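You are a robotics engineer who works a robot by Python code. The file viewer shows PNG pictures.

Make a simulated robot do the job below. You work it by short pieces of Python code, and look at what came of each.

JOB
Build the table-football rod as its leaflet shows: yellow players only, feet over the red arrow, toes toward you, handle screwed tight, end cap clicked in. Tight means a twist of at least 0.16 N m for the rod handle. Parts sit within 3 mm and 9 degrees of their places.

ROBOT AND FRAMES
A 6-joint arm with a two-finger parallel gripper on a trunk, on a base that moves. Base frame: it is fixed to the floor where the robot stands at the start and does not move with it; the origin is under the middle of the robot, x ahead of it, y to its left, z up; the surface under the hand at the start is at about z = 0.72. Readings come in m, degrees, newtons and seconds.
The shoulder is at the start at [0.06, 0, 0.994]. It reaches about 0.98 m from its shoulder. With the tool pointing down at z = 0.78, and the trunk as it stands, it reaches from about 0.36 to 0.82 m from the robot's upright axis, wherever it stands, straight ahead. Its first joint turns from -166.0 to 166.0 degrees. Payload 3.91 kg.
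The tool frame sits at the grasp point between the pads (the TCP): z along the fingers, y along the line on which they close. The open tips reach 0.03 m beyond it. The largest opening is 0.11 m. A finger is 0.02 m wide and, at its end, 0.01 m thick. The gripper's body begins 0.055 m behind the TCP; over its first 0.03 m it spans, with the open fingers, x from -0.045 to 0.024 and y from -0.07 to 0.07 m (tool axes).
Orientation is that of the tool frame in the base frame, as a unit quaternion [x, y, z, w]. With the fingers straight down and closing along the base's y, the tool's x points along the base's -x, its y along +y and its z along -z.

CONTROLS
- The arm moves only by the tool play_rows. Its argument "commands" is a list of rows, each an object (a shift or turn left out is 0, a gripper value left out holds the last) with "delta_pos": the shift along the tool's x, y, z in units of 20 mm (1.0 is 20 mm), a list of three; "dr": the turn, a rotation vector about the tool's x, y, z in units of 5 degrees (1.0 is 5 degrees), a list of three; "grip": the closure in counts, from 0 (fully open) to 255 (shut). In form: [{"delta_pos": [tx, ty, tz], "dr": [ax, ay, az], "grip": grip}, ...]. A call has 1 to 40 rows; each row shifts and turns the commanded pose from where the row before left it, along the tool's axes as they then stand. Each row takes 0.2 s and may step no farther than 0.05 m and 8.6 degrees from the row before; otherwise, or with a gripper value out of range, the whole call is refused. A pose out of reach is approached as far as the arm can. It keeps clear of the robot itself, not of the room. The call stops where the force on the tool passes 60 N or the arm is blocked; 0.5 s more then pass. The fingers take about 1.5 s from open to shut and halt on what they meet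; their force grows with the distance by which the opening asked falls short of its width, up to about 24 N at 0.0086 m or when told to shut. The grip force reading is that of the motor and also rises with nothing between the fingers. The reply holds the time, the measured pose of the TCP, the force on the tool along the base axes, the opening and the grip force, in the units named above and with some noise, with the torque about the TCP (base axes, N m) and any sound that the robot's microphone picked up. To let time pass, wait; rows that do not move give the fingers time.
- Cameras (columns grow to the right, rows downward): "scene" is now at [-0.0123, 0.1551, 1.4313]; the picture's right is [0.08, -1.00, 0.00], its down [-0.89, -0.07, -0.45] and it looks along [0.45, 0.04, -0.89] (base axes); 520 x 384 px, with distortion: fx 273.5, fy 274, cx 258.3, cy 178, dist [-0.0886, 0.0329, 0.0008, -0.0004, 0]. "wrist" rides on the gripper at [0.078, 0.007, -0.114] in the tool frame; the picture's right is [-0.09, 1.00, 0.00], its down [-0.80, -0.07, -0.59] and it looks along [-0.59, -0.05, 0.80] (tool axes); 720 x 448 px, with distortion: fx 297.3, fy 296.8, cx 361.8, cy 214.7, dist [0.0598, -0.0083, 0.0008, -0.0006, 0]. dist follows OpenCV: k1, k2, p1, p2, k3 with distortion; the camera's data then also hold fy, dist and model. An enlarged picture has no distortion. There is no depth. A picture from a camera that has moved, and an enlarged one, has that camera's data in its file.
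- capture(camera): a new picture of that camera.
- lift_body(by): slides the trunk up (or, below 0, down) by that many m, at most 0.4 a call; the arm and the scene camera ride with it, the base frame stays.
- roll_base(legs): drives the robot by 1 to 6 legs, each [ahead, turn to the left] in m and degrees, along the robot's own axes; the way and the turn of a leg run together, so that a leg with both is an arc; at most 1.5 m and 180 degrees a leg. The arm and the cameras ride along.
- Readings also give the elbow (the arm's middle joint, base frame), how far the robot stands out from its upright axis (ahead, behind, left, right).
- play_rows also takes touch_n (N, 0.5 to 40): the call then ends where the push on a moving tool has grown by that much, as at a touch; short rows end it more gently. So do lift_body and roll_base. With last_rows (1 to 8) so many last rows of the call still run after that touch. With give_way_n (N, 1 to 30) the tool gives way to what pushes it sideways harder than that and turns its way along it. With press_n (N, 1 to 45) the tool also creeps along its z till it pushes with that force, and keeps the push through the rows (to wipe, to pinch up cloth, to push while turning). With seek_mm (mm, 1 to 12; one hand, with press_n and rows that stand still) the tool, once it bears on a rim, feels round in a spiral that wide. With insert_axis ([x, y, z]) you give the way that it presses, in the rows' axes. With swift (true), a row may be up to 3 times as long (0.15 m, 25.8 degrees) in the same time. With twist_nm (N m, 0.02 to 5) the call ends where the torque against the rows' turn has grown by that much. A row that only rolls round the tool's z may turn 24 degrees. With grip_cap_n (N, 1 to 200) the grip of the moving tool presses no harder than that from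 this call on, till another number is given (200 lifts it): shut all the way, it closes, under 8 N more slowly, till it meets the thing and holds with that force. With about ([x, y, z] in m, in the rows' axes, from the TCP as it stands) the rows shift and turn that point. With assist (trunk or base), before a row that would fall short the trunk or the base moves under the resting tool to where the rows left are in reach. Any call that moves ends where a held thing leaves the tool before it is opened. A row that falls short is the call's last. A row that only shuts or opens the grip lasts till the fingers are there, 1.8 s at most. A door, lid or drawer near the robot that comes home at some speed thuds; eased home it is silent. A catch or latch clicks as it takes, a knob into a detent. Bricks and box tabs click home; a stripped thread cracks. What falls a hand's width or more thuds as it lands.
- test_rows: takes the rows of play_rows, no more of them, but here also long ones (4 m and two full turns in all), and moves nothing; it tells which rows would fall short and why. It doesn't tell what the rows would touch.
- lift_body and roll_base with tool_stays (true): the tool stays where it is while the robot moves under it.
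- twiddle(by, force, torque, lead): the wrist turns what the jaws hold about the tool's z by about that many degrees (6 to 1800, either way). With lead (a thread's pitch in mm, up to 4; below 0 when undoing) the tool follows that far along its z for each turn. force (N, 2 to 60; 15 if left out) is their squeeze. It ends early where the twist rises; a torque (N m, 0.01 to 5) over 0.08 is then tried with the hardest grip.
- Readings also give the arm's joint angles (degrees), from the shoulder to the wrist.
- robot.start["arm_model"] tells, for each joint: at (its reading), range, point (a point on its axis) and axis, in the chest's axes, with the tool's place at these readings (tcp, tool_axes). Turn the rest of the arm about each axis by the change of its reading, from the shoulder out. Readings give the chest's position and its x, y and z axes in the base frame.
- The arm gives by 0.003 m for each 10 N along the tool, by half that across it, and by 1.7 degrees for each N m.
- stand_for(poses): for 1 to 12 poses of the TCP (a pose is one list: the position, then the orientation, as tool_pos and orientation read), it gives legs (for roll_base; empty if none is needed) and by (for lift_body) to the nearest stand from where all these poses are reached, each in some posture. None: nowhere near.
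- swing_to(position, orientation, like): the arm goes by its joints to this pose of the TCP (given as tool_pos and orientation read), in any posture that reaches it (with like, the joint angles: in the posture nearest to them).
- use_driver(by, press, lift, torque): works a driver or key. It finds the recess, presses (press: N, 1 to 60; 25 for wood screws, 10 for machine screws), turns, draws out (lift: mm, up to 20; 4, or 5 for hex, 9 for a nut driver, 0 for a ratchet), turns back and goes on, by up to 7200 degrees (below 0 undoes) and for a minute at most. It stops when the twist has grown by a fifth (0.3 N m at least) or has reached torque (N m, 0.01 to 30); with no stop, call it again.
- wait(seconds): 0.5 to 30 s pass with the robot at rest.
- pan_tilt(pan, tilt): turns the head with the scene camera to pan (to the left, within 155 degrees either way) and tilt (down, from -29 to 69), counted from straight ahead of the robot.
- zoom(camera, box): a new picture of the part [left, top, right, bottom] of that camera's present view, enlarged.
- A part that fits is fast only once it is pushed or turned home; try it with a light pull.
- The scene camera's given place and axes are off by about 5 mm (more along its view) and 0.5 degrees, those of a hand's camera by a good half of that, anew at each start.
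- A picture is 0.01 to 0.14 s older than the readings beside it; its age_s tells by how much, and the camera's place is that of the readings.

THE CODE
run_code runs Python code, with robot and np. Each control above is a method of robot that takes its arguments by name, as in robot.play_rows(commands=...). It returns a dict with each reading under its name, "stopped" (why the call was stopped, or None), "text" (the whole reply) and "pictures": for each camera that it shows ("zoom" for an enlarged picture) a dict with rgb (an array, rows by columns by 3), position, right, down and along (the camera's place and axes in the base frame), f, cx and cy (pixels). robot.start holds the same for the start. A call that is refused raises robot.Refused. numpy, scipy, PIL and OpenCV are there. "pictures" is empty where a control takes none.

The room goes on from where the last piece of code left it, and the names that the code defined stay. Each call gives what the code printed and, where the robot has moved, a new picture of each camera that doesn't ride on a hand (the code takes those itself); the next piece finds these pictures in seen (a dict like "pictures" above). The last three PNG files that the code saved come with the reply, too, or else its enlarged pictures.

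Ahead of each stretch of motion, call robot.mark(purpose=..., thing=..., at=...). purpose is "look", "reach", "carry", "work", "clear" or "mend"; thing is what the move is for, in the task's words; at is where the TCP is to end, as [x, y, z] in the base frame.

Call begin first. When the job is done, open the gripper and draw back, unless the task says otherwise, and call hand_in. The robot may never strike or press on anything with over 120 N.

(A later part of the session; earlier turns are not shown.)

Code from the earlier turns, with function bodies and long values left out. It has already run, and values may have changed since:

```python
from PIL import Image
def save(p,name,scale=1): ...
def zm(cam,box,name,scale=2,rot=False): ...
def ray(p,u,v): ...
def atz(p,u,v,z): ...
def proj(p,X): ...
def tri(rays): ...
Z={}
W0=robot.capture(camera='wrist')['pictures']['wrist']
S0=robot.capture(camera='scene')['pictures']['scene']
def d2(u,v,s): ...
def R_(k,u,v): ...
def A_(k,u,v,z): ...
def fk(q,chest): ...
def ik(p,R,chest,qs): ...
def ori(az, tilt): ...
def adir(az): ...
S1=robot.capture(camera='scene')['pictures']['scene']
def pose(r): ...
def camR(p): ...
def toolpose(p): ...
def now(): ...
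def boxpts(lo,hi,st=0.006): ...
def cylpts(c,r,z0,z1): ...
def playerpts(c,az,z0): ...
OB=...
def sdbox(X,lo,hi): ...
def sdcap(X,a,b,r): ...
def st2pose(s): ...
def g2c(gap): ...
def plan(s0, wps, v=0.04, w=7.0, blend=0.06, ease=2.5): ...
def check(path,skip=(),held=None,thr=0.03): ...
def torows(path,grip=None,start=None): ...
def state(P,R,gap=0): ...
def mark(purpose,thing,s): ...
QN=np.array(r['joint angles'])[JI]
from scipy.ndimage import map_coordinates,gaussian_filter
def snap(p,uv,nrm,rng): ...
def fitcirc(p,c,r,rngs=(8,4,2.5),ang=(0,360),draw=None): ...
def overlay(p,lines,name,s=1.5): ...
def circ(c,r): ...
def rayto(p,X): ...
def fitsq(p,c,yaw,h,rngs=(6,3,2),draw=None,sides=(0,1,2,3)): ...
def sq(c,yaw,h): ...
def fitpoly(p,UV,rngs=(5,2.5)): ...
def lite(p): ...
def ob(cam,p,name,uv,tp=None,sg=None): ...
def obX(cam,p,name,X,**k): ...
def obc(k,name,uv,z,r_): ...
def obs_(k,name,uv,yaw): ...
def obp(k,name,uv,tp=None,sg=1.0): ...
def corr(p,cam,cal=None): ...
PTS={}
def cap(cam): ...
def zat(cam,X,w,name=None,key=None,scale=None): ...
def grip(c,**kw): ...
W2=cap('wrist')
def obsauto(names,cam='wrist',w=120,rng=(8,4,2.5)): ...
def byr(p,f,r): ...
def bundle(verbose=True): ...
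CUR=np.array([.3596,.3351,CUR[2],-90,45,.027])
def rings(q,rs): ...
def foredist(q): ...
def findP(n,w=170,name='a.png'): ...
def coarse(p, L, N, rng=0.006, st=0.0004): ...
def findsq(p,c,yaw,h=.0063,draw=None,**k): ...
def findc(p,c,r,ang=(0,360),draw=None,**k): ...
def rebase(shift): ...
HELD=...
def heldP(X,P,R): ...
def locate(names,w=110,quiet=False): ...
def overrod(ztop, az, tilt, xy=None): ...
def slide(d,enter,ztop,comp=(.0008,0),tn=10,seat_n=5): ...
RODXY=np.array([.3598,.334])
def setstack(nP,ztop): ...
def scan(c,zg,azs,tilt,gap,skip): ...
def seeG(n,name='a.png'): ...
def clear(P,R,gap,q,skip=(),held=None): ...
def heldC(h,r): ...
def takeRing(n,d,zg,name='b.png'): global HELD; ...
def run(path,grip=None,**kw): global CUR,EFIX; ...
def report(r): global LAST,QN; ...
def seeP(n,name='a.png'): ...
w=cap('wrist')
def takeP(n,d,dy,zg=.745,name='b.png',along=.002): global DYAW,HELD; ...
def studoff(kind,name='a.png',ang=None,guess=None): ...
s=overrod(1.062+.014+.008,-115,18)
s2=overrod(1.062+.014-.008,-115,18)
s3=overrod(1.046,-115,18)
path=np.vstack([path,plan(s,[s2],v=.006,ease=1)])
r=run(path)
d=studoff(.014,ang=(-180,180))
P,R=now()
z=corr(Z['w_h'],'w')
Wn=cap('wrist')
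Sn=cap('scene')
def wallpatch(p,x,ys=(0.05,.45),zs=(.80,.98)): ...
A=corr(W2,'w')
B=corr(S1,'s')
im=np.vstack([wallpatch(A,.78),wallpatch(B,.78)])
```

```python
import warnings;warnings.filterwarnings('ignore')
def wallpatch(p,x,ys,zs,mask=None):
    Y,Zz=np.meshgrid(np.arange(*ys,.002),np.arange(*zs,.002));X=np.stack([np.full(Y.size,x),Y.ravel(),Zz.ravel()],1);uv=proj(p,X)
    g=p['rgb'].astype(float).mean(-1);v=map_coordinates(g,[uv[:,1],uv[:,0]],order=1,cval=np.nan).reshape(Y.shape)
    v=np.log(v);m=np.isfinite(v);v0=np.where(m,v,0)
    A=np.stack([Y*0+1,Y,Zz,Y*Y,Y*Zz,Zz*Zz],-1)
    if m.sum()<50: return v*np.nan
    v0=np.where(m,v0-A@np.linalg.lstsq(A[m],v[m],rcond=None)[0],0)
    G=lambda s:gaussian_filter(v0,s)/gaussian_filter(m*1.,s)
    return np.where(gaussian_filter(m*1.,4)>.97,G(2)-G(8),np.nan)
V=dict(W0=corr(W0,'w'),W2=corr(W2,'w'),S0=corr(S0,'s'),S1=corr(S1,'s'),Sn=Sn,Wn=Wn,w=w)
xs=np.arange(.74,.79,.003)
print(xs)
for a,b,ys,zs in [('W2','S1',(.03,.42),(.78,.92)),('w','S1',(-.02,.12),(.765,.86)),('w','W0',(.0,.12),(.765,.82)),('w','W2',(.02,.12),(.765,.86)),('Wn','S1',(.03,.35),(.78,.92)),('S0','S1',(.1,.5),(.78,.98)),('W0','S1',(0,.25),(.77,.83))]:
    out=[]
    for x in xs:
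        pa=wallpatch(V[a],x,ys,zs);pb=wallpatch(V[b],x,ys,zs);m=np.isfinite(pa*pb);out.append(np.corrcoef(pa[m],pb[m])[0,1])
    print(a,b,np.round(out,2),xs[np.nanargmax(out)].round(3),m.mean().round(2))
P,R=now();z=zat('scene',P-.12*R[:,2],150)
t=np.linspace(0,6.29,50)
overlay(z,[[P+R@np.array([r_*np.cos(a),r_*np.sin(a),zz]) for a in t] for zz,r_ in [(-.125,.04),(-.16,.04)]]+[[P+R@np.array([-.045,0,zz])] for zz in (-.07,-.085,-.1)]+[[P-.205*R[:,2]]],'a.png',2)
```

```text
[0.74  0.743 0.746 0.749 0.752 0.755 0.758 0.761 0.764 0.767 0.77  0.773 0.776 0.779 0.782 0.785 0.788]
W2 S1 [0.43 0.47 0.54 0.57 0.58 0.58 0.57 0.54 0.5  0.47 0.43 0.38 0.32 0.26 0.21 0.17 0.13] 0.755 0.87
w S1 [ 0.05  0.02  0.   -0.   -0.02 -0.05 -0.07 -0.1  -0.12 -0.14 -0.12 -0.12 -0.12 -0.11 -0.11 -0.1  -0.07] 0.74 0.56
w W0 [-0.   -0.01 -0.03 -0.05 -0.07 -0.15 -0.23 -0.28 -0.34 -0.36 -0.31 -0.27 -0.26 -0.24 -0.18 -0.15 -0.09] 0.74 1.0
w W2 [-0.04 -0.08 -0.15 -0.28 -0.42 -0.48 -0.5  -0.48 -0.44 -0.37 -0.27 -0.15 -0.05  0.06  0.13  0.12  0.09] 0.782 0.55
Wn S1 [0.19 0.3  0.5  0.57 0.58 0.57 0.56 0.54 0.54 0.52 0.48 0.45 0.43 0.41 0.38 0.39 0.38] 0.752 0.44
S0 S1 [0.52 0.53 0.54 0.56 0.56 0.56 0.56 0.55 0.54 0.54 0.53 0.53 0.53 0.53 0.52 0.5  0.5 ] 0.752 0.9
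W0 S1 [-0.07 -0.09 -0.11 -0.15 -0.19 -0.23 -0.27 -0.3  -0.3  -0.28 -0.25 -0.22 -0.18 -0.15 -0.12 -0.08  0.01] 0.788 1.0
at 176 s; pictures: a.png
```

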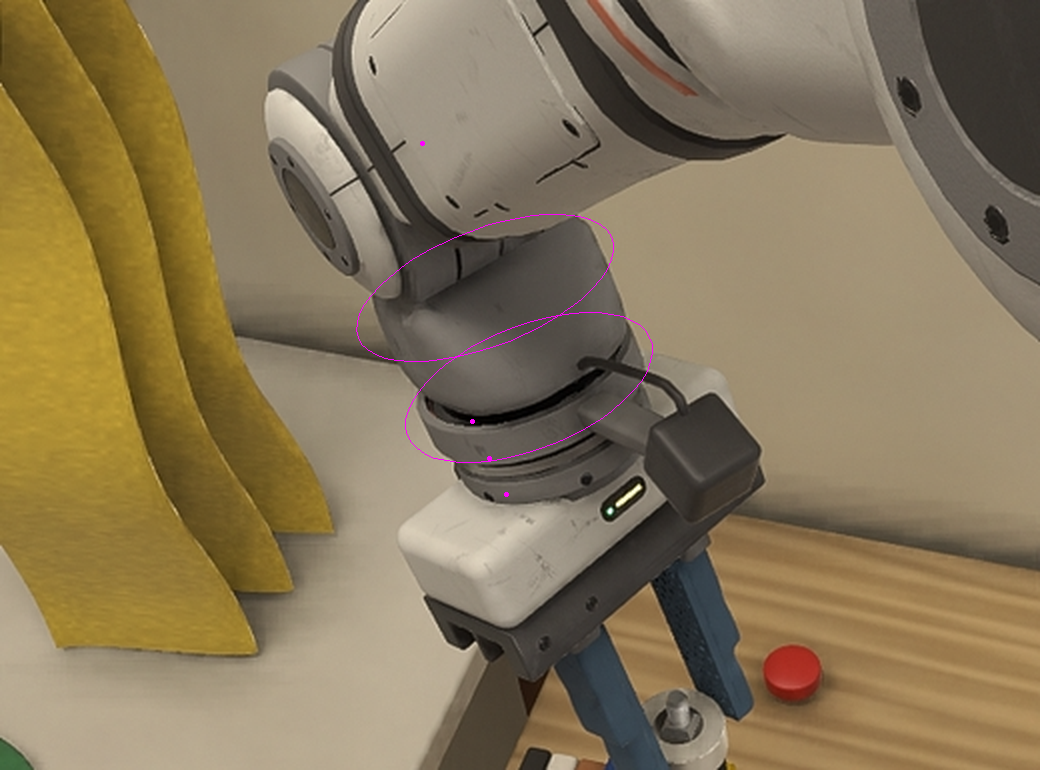

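```python
OB['wall']=boxpts([.751,-.5,.7],[.7511,.7,1.6],.008)
setstack(4,1.046)
sH=np.r_[.7095,-.0595,.776,-180,-11,.056]
s0=CUR.copy();s0[5]=.056
path=plan(s0,[[.366,.338,1.115,-117,17,.056],[.52,.24,1.09,-145,5,.056],[.66,0.0,.95,-178,-10,.056],sH+[-.008,0,.10,0,0,0],sH+[-.003,0,.052,0,0,0]],v=.038,blend=[.025,.08,.08,.04])
check(np.vstack([path,sH]),thr=.07)
```

```text
22 rows; q range [-50.  22.  84.  -5.  23. -12.] [  6.  63. 104.   3.  74.  -4.] max step [4.7 6.1 3.2 0.7 3.9 1.5]
    rod (0.02, 'fing', [0.362, 0.333, 1.06])
    wall (0.012, 'body', [0.71, -0.06, 0.776])
    handle (0.011, 'fing', [0.71, -0.06, 0.776])
    stack (0.014, 'fing', [0.362, 0.333, 1.06])
at 176 s; pictures: none, as the robot has not moved
```

```python
mark('clear','white washer',path[3]);grip(g2c(.056))
z=zat('wrist',np.r_[RODXY,1.046],130);f=findc(z,np.r_[RODXY,1.046],.0089,ang=(0,180),rng=.003);g=findc(z,np.r_[RODXY,1.062],.003,rng=.003,st=.0002);o=fitcirc(z,f[0]-[0,0,.0006],.017,rngs=(4,2))
print('washer',f,o,'stud',g);overlay(z,[circ(f[0],f[1]),circ(o[0],o[1]),circ(g[0],g[1])],'c.png');ZW=z
mark('reach','rod handle',sH);r=run(path)
PTS['handle'][2]=.80
z=zat('wrist',PTS['handle']-[0,0,.02],200,None,'wh');f=findc(z,PTS['handle'],.0093,draw='a.png');print(f);save(cap('wrist'),'b.png',1.5)
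```

```text
t 177.2 | G [   0.3584    0.3348    1.0474 -115.0376   18.0996    0.056 ] F [-0.6, -1.6, -1.1] M [0.01, -0.01, 0.04] ff 0.0 chest 1.1331 ['mean force: [-0.14, -0.24, 0.33]']
washer (array([0.3586, 0.3352, 1.046 ]), np.float64(0.008874583832469973), 9.506012244786186e-07) (array([0.3585, 0.3352, 1.0454]), np.float64(0.016863192008817786), 1.8015310740623902e-05) stud (array([0.3592, 0.335 , 1.062 ]), np.float64(0.003177014414157443), 3.530463551076023e-05)
t 181.9 | G [   0.7074   -0.0596    0.831  -179.8498  -11.2766    0.056 ] F [0.1, -0.6, -0.2] M [0.01, 0.02, 0.0] ff 0.0 chest 1.1331 []
   err mm/deg [ 0.95 -0.12  2.98  0.19 -0.28  0.15]
(array([ 0.7103, -0.0601,  0.8   ]), np.float64(0.009363020046900119), 1.667666005048321e-06)
at 182 s; pictures: scene, c.png, a.png, b.png
```

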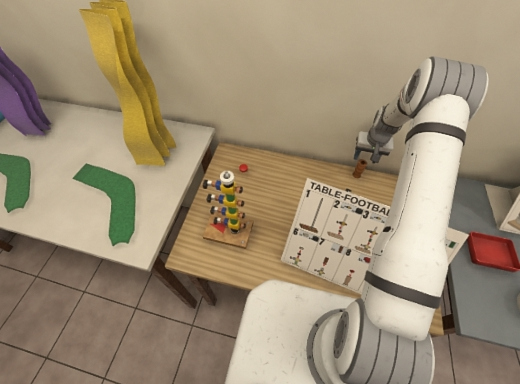

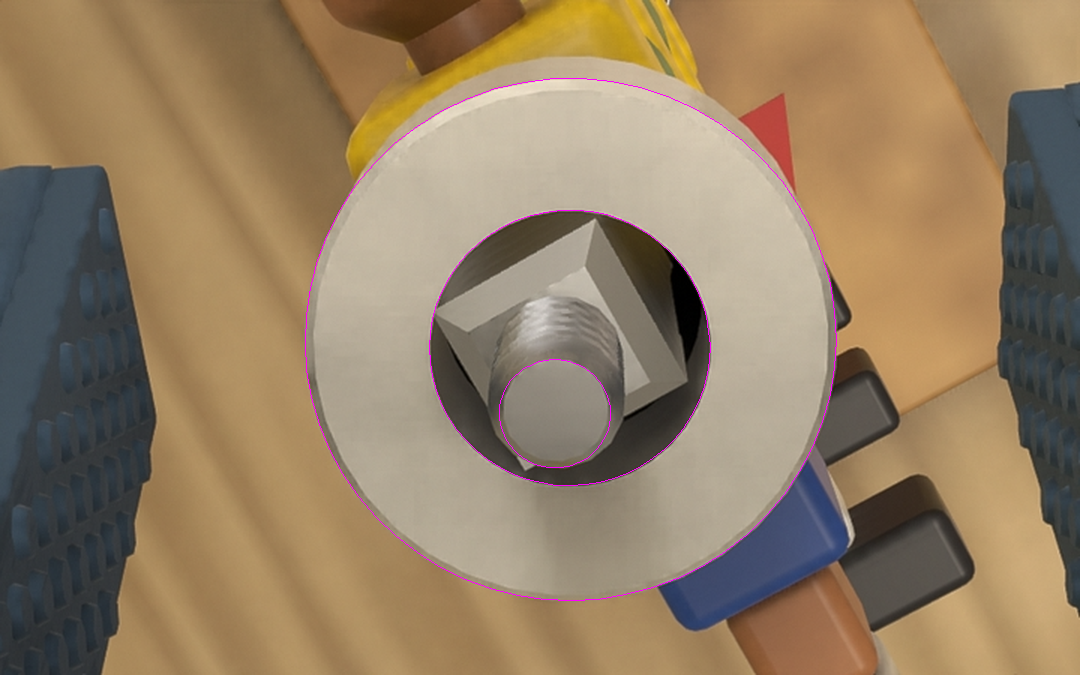

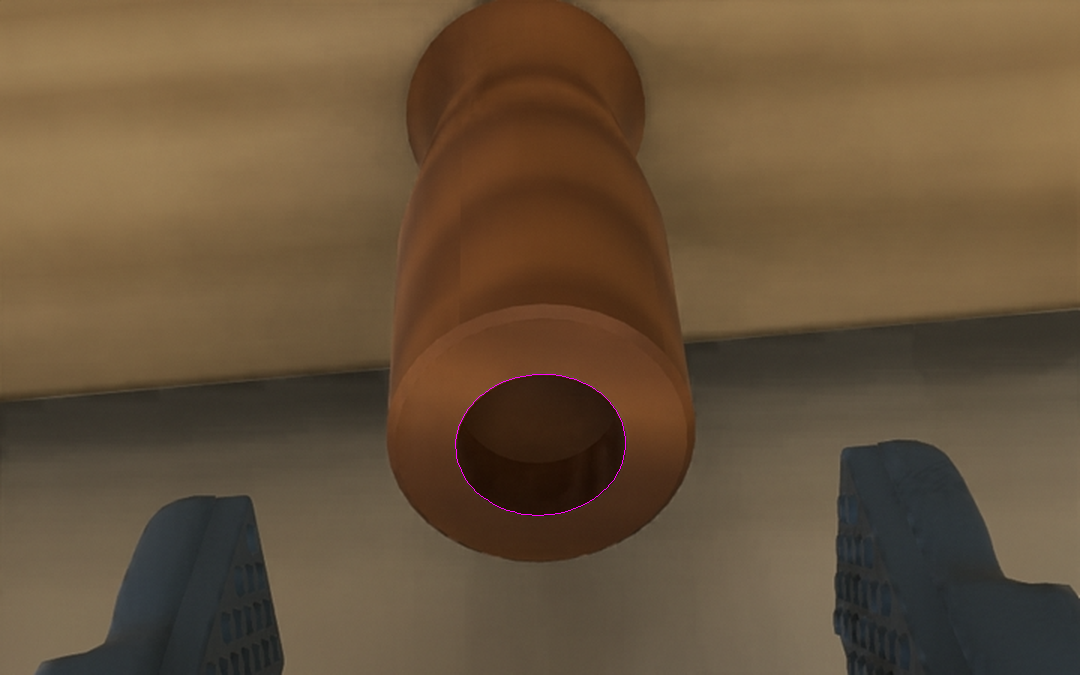

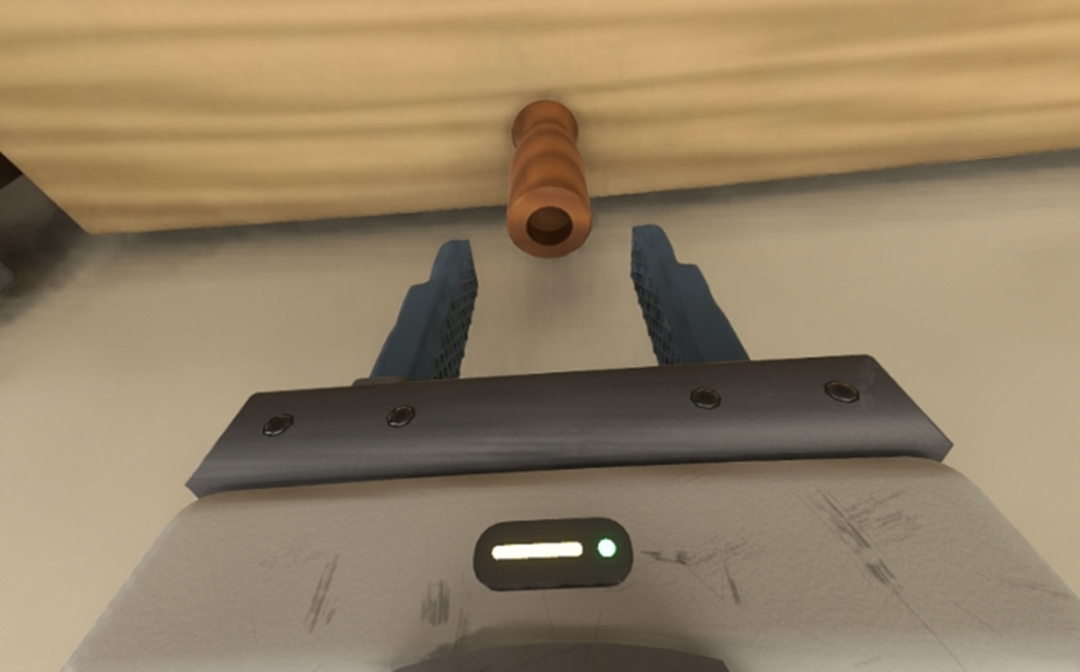

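```python
z=zat('wrist',PTS['handle']-[0,0,.04],200,None,'wh');f=findc(z,PTS['handle'],.0093)
fl=fitcirc(z,np.r_[f[0][:2],.7205],.0168,rngs=(8,4,2),ang=(80,280));fo=fitcirc(z,f[0]-[0,0,.001],.017,rngs=(5,3,2),ang=(-80,80));fb=fitcirc(z,f[0]-[0,0,.009],.0093,rngs=(5,3,2),ang=(-55,55))
print(f,'\nflange',fl,'\nouter',fo,'\nfloor',fb)
g=state(*now());d=f[0]-g[:3];print(d)
s=CUR+[d[0]+.0005,d[1],0,0,0,0];s[2]=.7745
r=run(plan(CUR,[s+[-.0005,0,.03,0,0,0],s],v=.01,blend=.01,ease=1),touch_n=6)
if not r['stopped']:
    r=grip(255)
z=zat('wrist',PTS['handle']-[0,0,.035],260,None,'wh2');f=findc(z,PTS['handle'],.0093);fl=fitcirc(z,np.r_[f[0][:2],.7205],.0168,rngs=(8,4,2),ang=(100,260));print(f,fl)
overlay(z,[circ(f[0],f[1]),circ(fl[0],fl[1])],'a.png');TPH=now()
```

```text
(array([ 0.7103, -0.0602,  0.8   ]), np.float64(0.009360686459628509), 1.6945956090377856e-06) 
flange (array([ 0.7109, -0.0602,  0.7205]), np.float64(0.01713583004047093), 3.855197936317167e-06) 
outer (array([ 0.7103, -0.0601,  0.799 ]), np.float64(0.01703247617949871), 1.9682352575319667e-06) 
floor (array([ 0.7096, -0.0601,  0.791 ]), np.float64(0.009352735694784139), 7.976115250054108e-07)
[ 0.0029 -0.0005 -0.031 ]
t 184.4 | G [   0.7113   -0.0601    0.7756 -179.8241  -11.1699    0.056 ] F [0.1, -0.1, 1.0] M [0.0, 0.0, 0.0] ff 0.2 chest 1.1331 []
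   err mm/deg [ 1.48 -0.02  1.09  0.25 -0.17  0.18]
t 185.2 | G [  0.7096  -0.059    0.777  179.8587 -11.1505   0.0324] F [0.6, 0.0, 0.6] M [0.03, 0.01, 0.0] ff 24.6 chest 1.1331 ['mean force: [-0.09, 0.07, 0.43]']
(array([ 0.708 , -0.0591,  0.8   ]), np.float64(0.009199679771010329), 5.402371757242015e-06) (array([ 0.709 , -0.0591,  0.7205]), np.float64(0.01700346160473414), 7.7595183348763e-06)
at 185 s; pictures: scene, a.png
```

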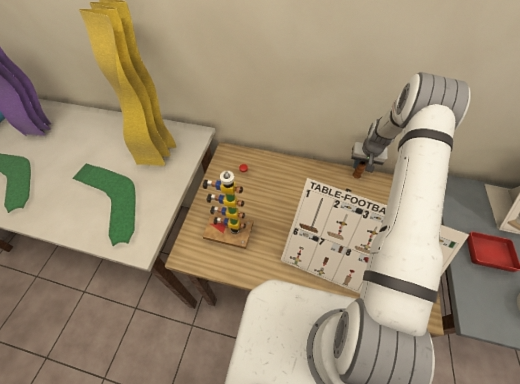

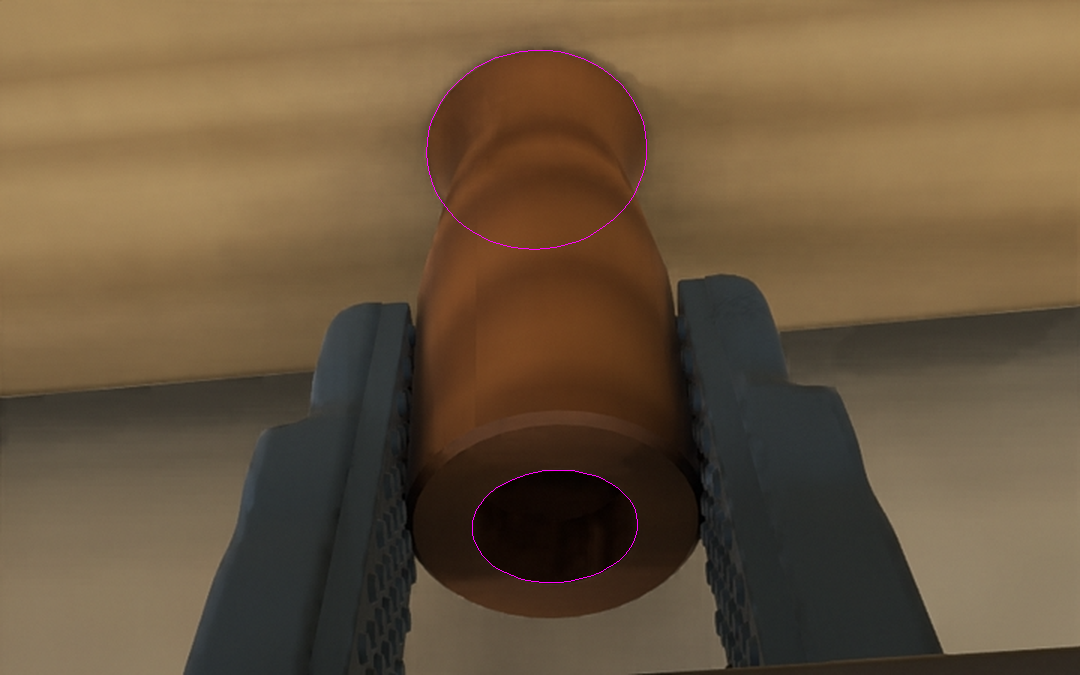

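```python
P,R=TPH
HELD=R.T@(byr(z,f,.00933)-P);HFL=R.T@(byr(z,fl,.017)-P);ax=(HFL-HELD)/np.linalg.norm(HFL-HELD);print(HELD,HFL,ax,np.degrees(np.arctan2(ax[0],ax[2])),np.linalg.norm(HFL-HELD))
OB.pop('handle')
s=overrod(1.062+.08+.010,20,-11)
path=plan(CUR,[[.69,-.055,.86,-178,-11,.033],[.57,.08,1.10,-100,-11,.033],[.44,.28,1.175,-15,-11,.033],s+[0,0,.035,-2,0,0],s],w=8,blend=[.04,.1,.06,.025])
check(path,held=heldC(.08,.017),thr=.07)
print(robot.test_rows(commands=torows(path,None,st2pose(CUR)))['text'])
```

```text
[-0.004  -0.0001 -0.0013] [ 0.0115 -0.0004  0.0752] [ 0.1985 -0.0035  0.9801] 11.447956561629075 0.0781346398737769
29 rows; q range [ -46.   15.   85.    3.   23. -156.] [  6.  61. 104.  14.  74.  -8.] max step [3.2 5.2 3.6 2.5 3.5 9.1]
    rod (0.01, 'held', [0.36, 0.334, 1.13])
    wall (0.014, 'body', [0.707, -0.059, 0.788])
    stack (0.026, 'held', [0.36, 0.334, 1.13])
every row is in reach
at 185 s; pictures: scene
```

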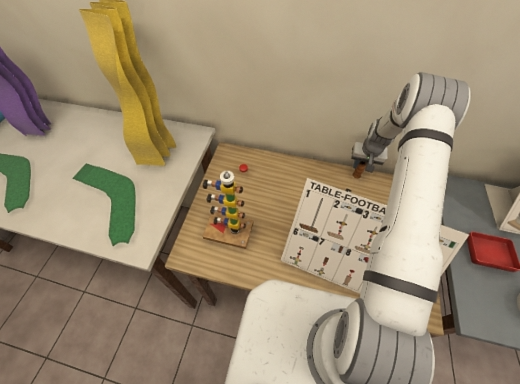

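```python
mark('carry','rod handle',s+[0,0,-.012,0,0,0]);r=run(path)
def handleoff(name='a.png'):
    P,R=now();st=state(P,R);az=st[3]
    z=zat('wrist',P+R@HELD,130);f=findc(z,P+R@HELD,.00933,rng=.0012);top=byr(z,f,.00933)
    z=zat('wrist',(P+R@HFL+np.r_[RODXY,1.04])/2,150,None,'wh3')
    fl=findc(z,P+R@HFL,.017,ang=(az-85,az+85),rng=.0012);b=byr(z,fl,.017)
    wa=findc(z,np.r_[RODXY,1.0325],.017,ang=(az-75,az+75),rng=.004);wb=byr(z,wa,.017)
    overlay(z,[circ(fl[0],fl[1]),circ(wa[0],wa[1]),circ(wa[0]+[0,0,.0135],.0164),circ(wa[0]+[0,0,.0135],.0089)],name)
    print('top',top,'flange',fl,b,'\nwasher bottom',wa,wb,'\noff mm',(wa[0]-fl[0])*1e3,(wb-b)*1e3,'held',R.T@(top-P),R.T@(b-P))
    z=zat('scene',P+R@HFL+[0,0,.02],80,None,'sh');overlay(z,[circ(top,.00933),circ(b,.017),circ(wb,.017)],'b.png',2)
    return wb-b
d=handleoff()
```

```text
t 191.4 | G [  0.3606   0.3326   1.1288  19.9258 -11.0762   0.0324] F [1.0, 0.6, -0.3] M [-0.03, -0.05, 0.0] ff 24.0 chest 1.1331 []
   err mm/deg [ 0.84 -1.33 -1.48 -0.44 -0.08 -0.07]
top [0.3609 0.3329 1.1507] flange (array([0.3612, 0.3327, 1.0724]), np.float64(0.017039524100887216), 3.1003004119734e-05) [0.3614 0.3328 1.0728] 
washer bottom (array([0.361 , 0.3326, 1.0325]), np.float64(0.016848877406133878), 8.252022221291039e-07) [0.3602 0.3323 1.0306] 
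off mm [ -0.1493  -0.0484 -39.8834] [ -1.2523  -0.4146 -42.2006] held [-0.0038 -0.     -0.0016] [ 0.0116 -0.0003  0.0748]
at 191 s; pictures: scene, a.png, b.png
```

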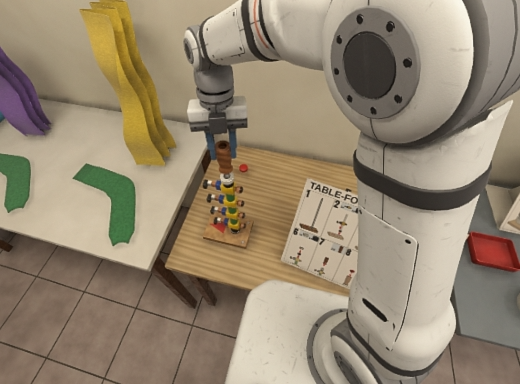

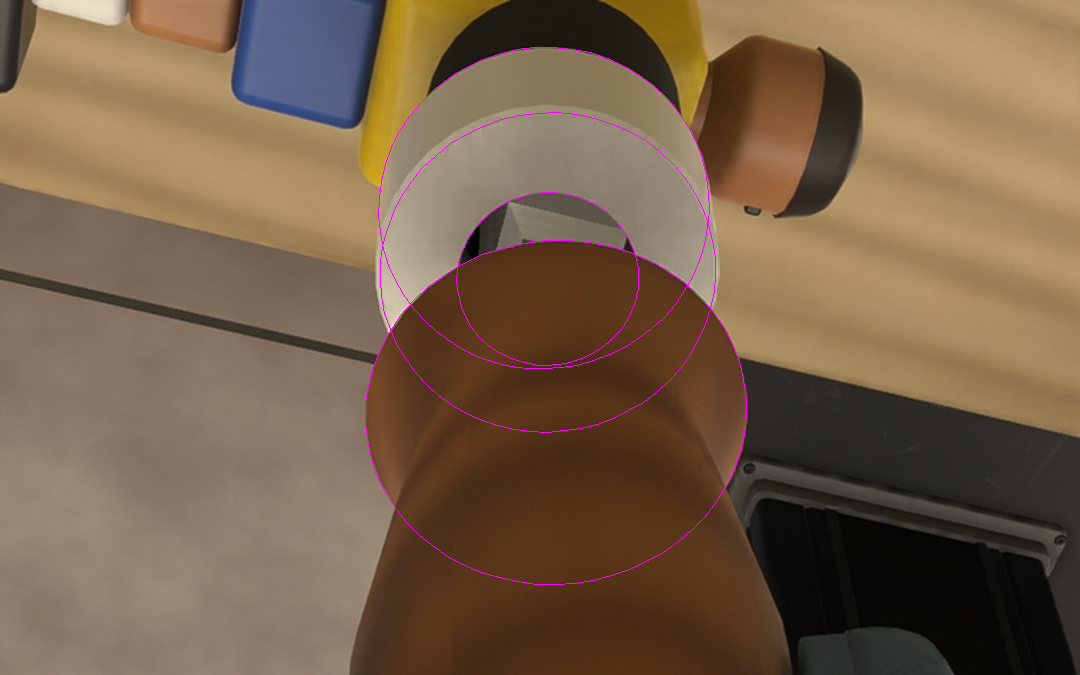

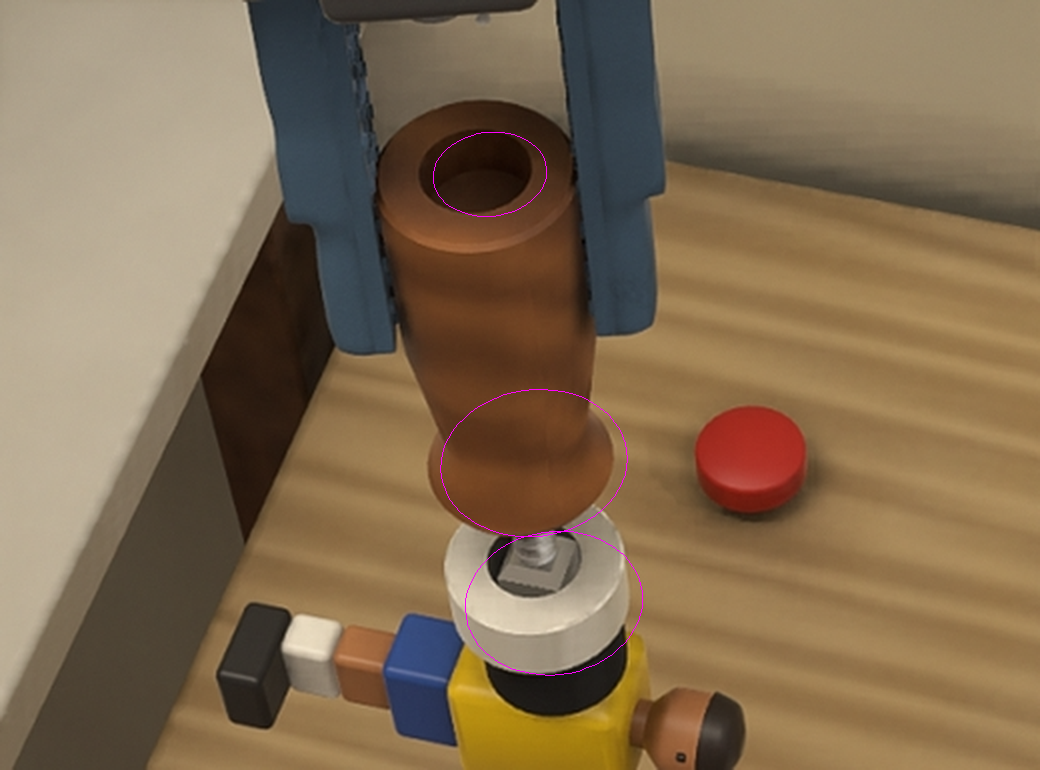

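```python
s=CUR+[0,-.0003,-.026,0,0,0]
r=run(plan(CUR,[s],v=.002,ease=1),touch_n=4);CUR[:2]=s[:2];CUR[3:5]=s[3:5]
P,R=now();print('handle top',P+R@HELD,'bottom z',(P+R@HELD)[2]-.08)
d=handleoff()
```

```text
t 194.3 | G [  0.3598   0.3324   1.1098  19.7868 -11.1042   0.0324] F [0.2, -0.9, 0.7] M [-0.01, 0.01, 0.03] ff 23.8 chest 1.1331 ["stopped in row 12: the force on the tool changed by as much as was asked; the commanded pose now lies on the row's line, as far along as the tool got"]
handle top [0.3599 0.3327 1.1315] bottom z 1.051473158773221
top [0.3604 0.3328 1.1318] flange (array([0.3602, 0.3326, 1.0533]), np.float64(0.016996321479814572), 2.6557789695177275e-05) [0.3602 0.3326 1.0533] 
washer bottom (array([0.3607, 0.3333, 1.0325]), np.float64(0.016846488435930968), 3.2539923396971565e-05) [0.3598 0.333  1.0307] 
off mm [  0.5426   0.6846 -20.8402] [ -0.3242   0.4067 -22.5738] held [-0.0035 -0.     -0.0018] [ 0.0113 -0.0004  0.0753]
at 194 s; pictures: scene, a.png, b.png
```

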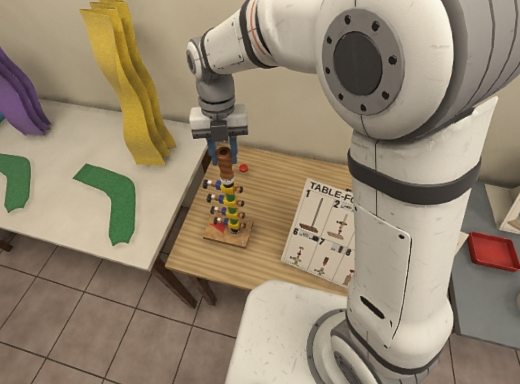

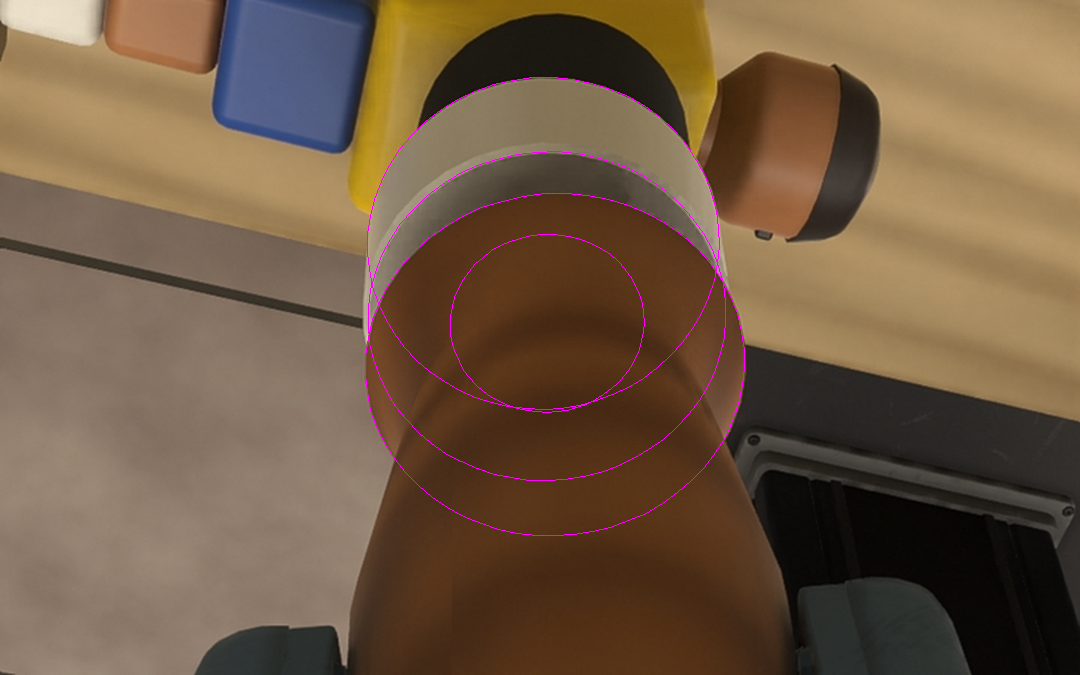

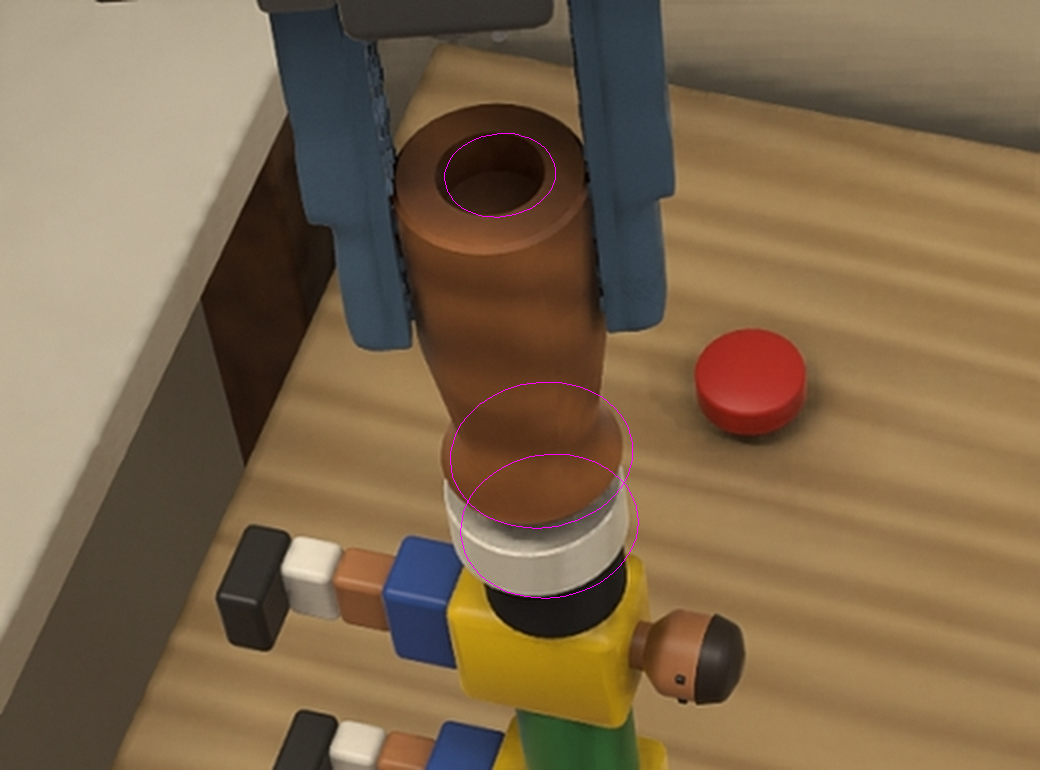

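```python
def turnpath(az1,w=8.3,ease=1.5):
    P,R=st2pose(CUR);c=P+R@HELD;p=plan(CUR,[np.r_[CUR[:3],az1,CUR[4:]]],w=w,ease=ease)
    return np.array([overrod(c[2],s[3],s[4],c[:2]) for s in p])
path=turnpath(-295);check(path,thr=.05)
print(robot.test_rows(commands=torows(path,None,st2pose(CUR)))['text'])
axis=(st2pose(CUR)[1].T@np.array([0,0,-1.])).tolist();print(axis,len(path))
assert len(path)<=40
mark('work','rod handle',path[-1])
r=run(path,press_n=5,insert_axis=axis,twist_nm=.2)
P,R=now();print('handle top',P+R@HELD);print(r['text'])
d=handleoff()
```

```text
39 rows; q range [ -54.    7.  105.  -14.   42. -153.] [-43.  18. 120.  14.  67. 166.] max step [ 0.9  0.8  1.1  2.6  1.9 11. ]
    rod (0.038, 'fing', [0.36, 0.334, 1.11])
every row is in reach
[0.1908089953765448, 0.0, 0.981627183447664] 39
t 202.5 | G [  0.3605   0.3352   1.1094  65.2558 -11.2309   0.0324] F [-1.3, -2.3, 4.0] M [-0.08, 0.22, 0.04] ff 24.1 chest 1.1331 []
   err mm/deg [ 0.7   1.67 -0.35 -0.28 -0.05  0.26]
handle top [0.3605 0.3355 1.1311]
time_s: 202.5
tool_pos: [0.3617, 0.3375, 1.1277]
orientation: [0.839, 0.536, -0.081, 0.053]
contact_force: [-1.3, -2.3, 4.0]
moment: [-0.08, 0.22, 0.04]
finger_gap: 0.0324
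finger_force: 24.1
joint angles: [-49.7, 18.3, 0.0, 105.0, -3.3, 67.4, 166.0]
elbow: [0.1642, 0.1233, 1.5004]
joints allow a turn about the tool's z of: [0.0, -330.0]
trunk travel left (down, up): [-0.558, 0.052]
robot x, y, heading: [-0.0048, 0.0043, -0.1]
stands out: [0.435, 0.26, 0.453, 0.263]
chest position: [0.0004, -0.0007, 1.1331]
chest axes: [[1.0, 0.0, 0.0002], [0.0, 1.0, 0.0004], [-0.0002, -0.0004, 1.0]]
head pan, tilt: [14.0, 54.0]
top [0.3607 0.3359 1.1314] flange (array([0.3607, 0.3357, 1.053 ]), np.float64(0.017027886474511682), 3.022709122182249e-05) [0.3608 0.3359 1.0533] 
washer bottom (array([0.3606, 0.3369, 1.0325]), np.float64(0.016889599203292385), 5.916324861271471e-07) [0.3603 0.3363 1.0312] 
off mm [ -0.1359   1.125  -20.4865] [ -0.5155   0.3783 -22.0369] held [-0.0037 -0.0001 -0.0017] [ 0.0116 -0.0002  0.0749]
at 202 s; pictures: scene, a.png, b.png
```

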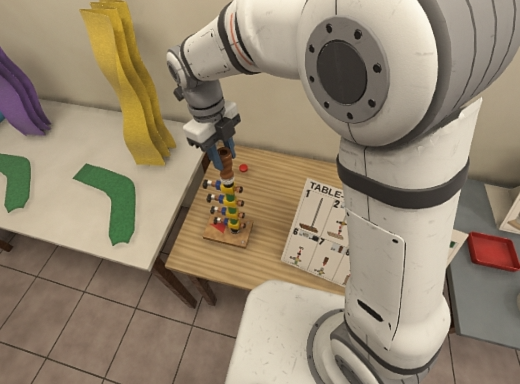

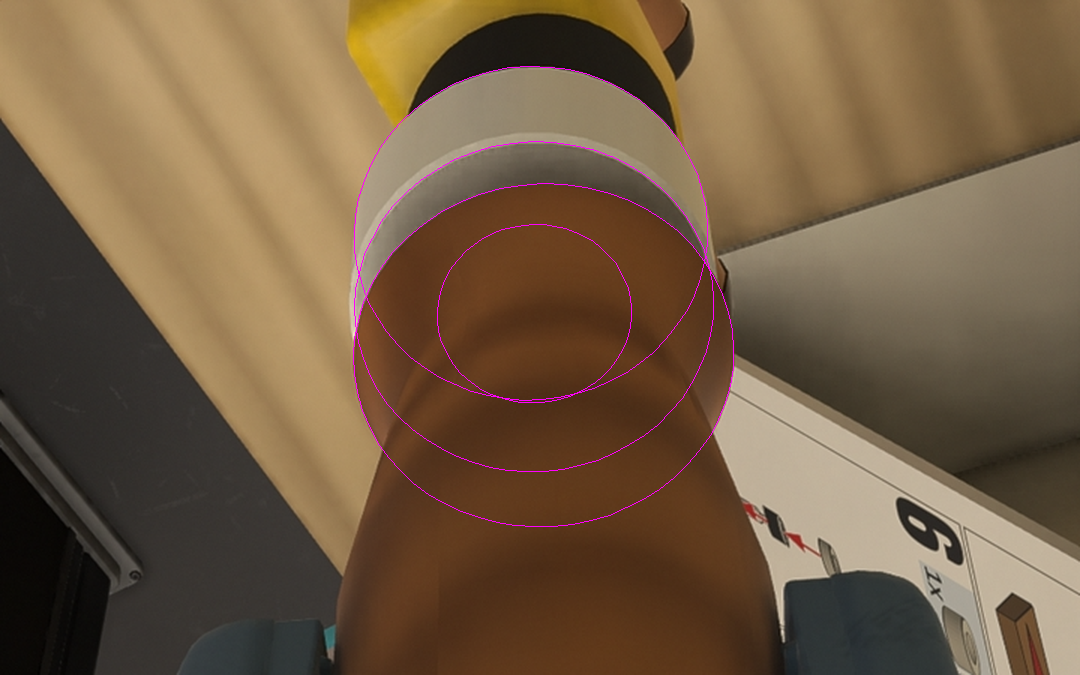

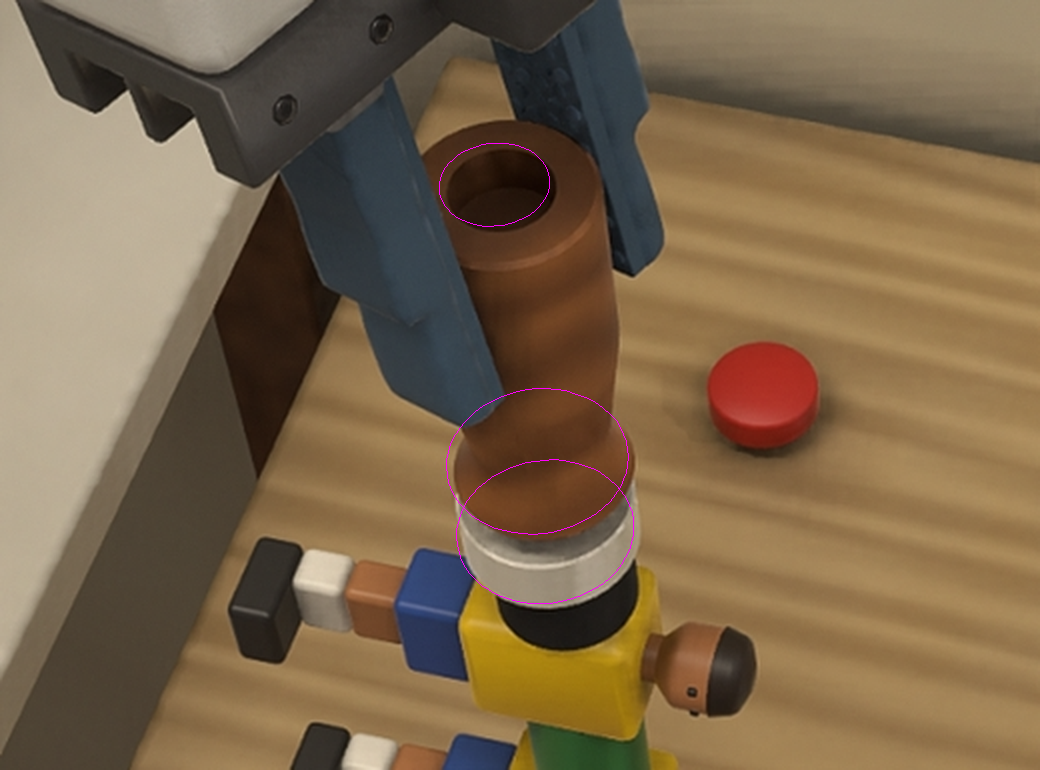

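```python
CUR[2]=1.1082
def scenetop():
    z=zat('scene',np.r_[RODXY,1.05],50,None,'sf')
    c0=np.r_[RODXY,1.0325];wa=findc(z,c0,.0169,ang=(140,260),rng=.002)
    best=[]
    img=gaussian_filter(z['rgb'].astype(float),(.7,.7,0));N=np.array([adir(a) for a in np.linspace(170,240,20)])
    for h in np.arange(.012,.026,.0001):
        f=lambda dz:np.stack([map_coordinates(img[...,c],proj(z,wa[0]+[0,0,h+dz]+.017*N)[:,::-1].T,order=1) for c in range(3)],-1)
        a,b=f(.0005),f(-.0005);best.append((((a[:,0]-a[:,2])/a[:,0]-(b[:,0]-b[:,2])/b[:,0]).mean(),h))
    h=max(best)[1];print('flange over washer bottom mm',round(h*1e3,2));overlay(z,[circ(wa[0],wa[1]),circ(wa[0]+[0,0,h],.017)],'b.png',2);return h
scenetop()
mark('work','rod handle',np.r_[CUR[:2],1.108,30,0,0])
grip(g2c(.046))
s1=np.r_[CUR[:2],1.108,-275,0,.046];s=s1.copy();s[3]=30
path=np.vstack([plan(CUR,[s1],w=8,ease=.5),plan(s1,[s],w=23,ease=1.5)]);check(path)
r=run(path)
def topoff(zt):
    z=zat('wrist',np.r_[RODXY,zt],130);f=findc(z,np.r_[RODXY,zt],.00933,rng=.004,draw='a.png');t=byr(z,f,.00933);P,R=now();d=t-P;print('handle top',t,'from TCP mm',d*1e3);return d
d=topoff(1.131);scenetop()
```

```text
flange over washer bottom mm 21.8
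t 203.4 | G [  0.3605   0.3353   1.1092  65.1309 -11.2047   0.0465] F [-0.1, 0.5, 0.7] M [0.01, 0.0, -0.02] ff 0.0 chest 1.1331 ['mean force: [0.0, -0.34, 0.3]']
18 rows; q range [ -49.   13.  108.   -3.   55. -162.] [-48.  16. 113.  -0.  63. 159.] max step [ 0.9  2.2  2.8  2.1  4.7 21.8]
t 207.5 | G [ 0.3611  0.3344  1.1077 30.2004  0.0563  0.0465] F [0.0, -0.5, -0.7] M [-0.01, -0.01, -0.03] ff 0.0 chest 1.1331 []
   err mm/deg [ 1.25  0.82 -0.32 -0.23 -0.2   0.2 ]
handle top [0.3599 0.3335 1.1316] from TCP mm [-1.083  -1.0102  3.955 ]
flange over washer bottom mm 21.8
at 207 s; pictures: scene, a.png, b.png
```

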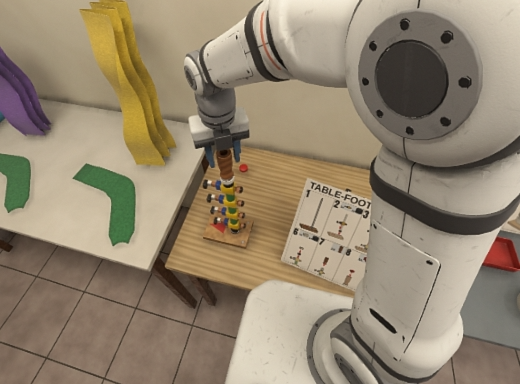

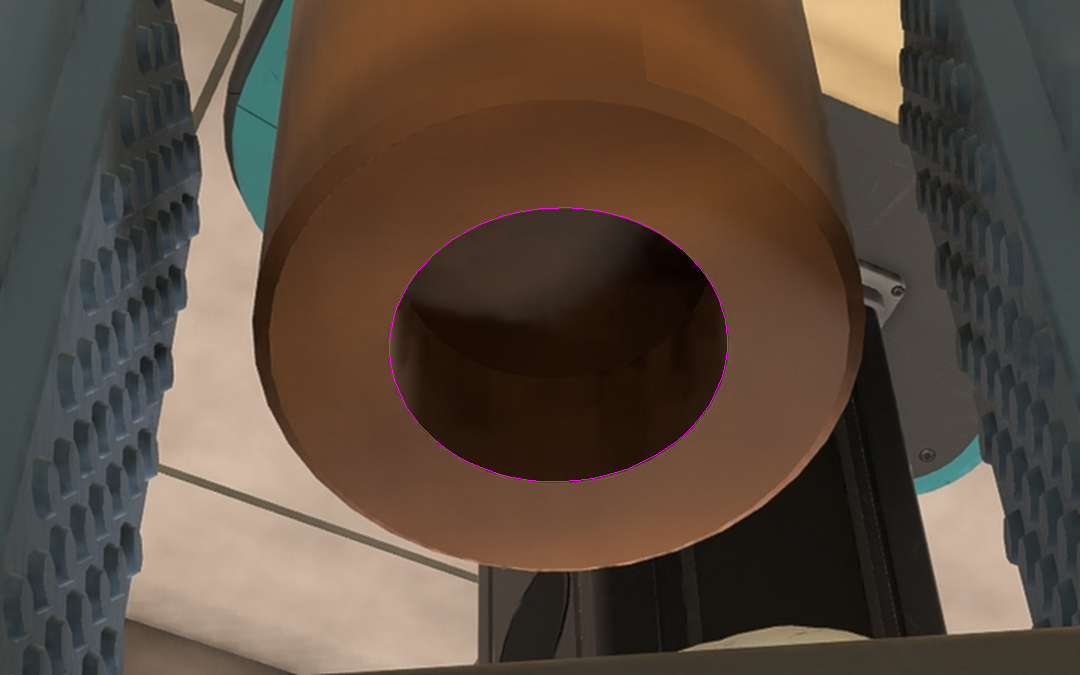

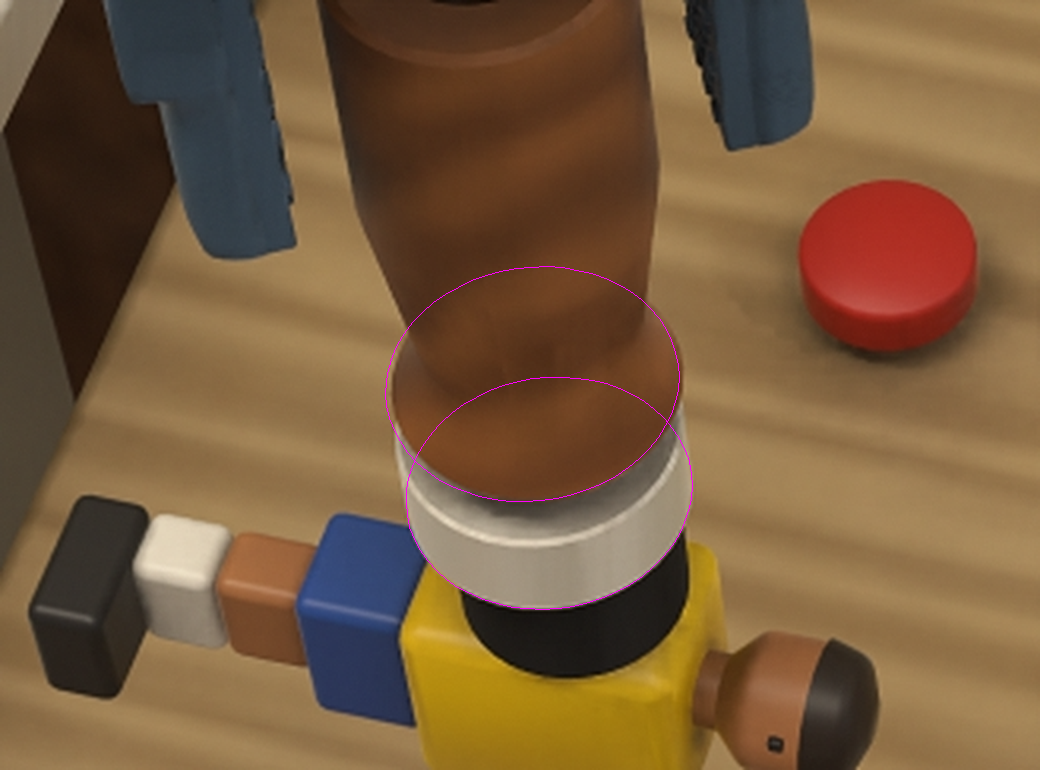

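```python
def stroke(d=(0,0),w=18,cap_n=10,tw=.14,az1=-295):
    global CUR
    if np.hypot(d[0],d[1])>.0003:
        s=CUR+[d[0],d[1],0,0,0,0];rows=torows([s],255,st2pose(CUR))+[dict(grip=255)];CUR=s
    else: rows=[dict(grip=255)]
    r=robot.play_rows(commands=rows,grip_cap_n=cap_n);report(r)
    s=CUR.copy();s[3]=az1;xy=CUR[:2].copy();az0=CUR[3];j0=QN[5]
    r=run(plan(CUR,[s],w=w,ease=1.5),press_n=3,twist_nm=tw)
    CUR[:2]=xy;CUR[4]=0
    if r['stopped']: CUR[3]=az0-(QN[5]-j0)
    return r
mark('work','rod handle',CUR)
r=stroke(.85*d);scenetop();topoff(1.13);
```

```text
t 208.3 | G [ 0.3626  0.3336  1.1059 30.1698 -0.0879  0.0343] F [-0.3, 0.2, 0.1] M [0.01, 0.03, 0.0] ff 0.0 chest 1.1331 []
t 213.0 | G [ 0.3619  0.3348  1.1062 64.8032 -0.1142  0.0332] F [-0.8, 0.3, 3.8] M [0.02, 0.04, -0.02] ff 9.3 chest 1.1331 []
   err mm/deg [ 2.99  2.07 -1.78 -0.21 -0.19 -0.2 ]
flange over washer bottom mm 20.7
handle top [0.3619 0.335  1.1304] from TCP mm [0.0245 0.1423 4.1727]
at 213 s; pictures: scene, b.png, a.png
```

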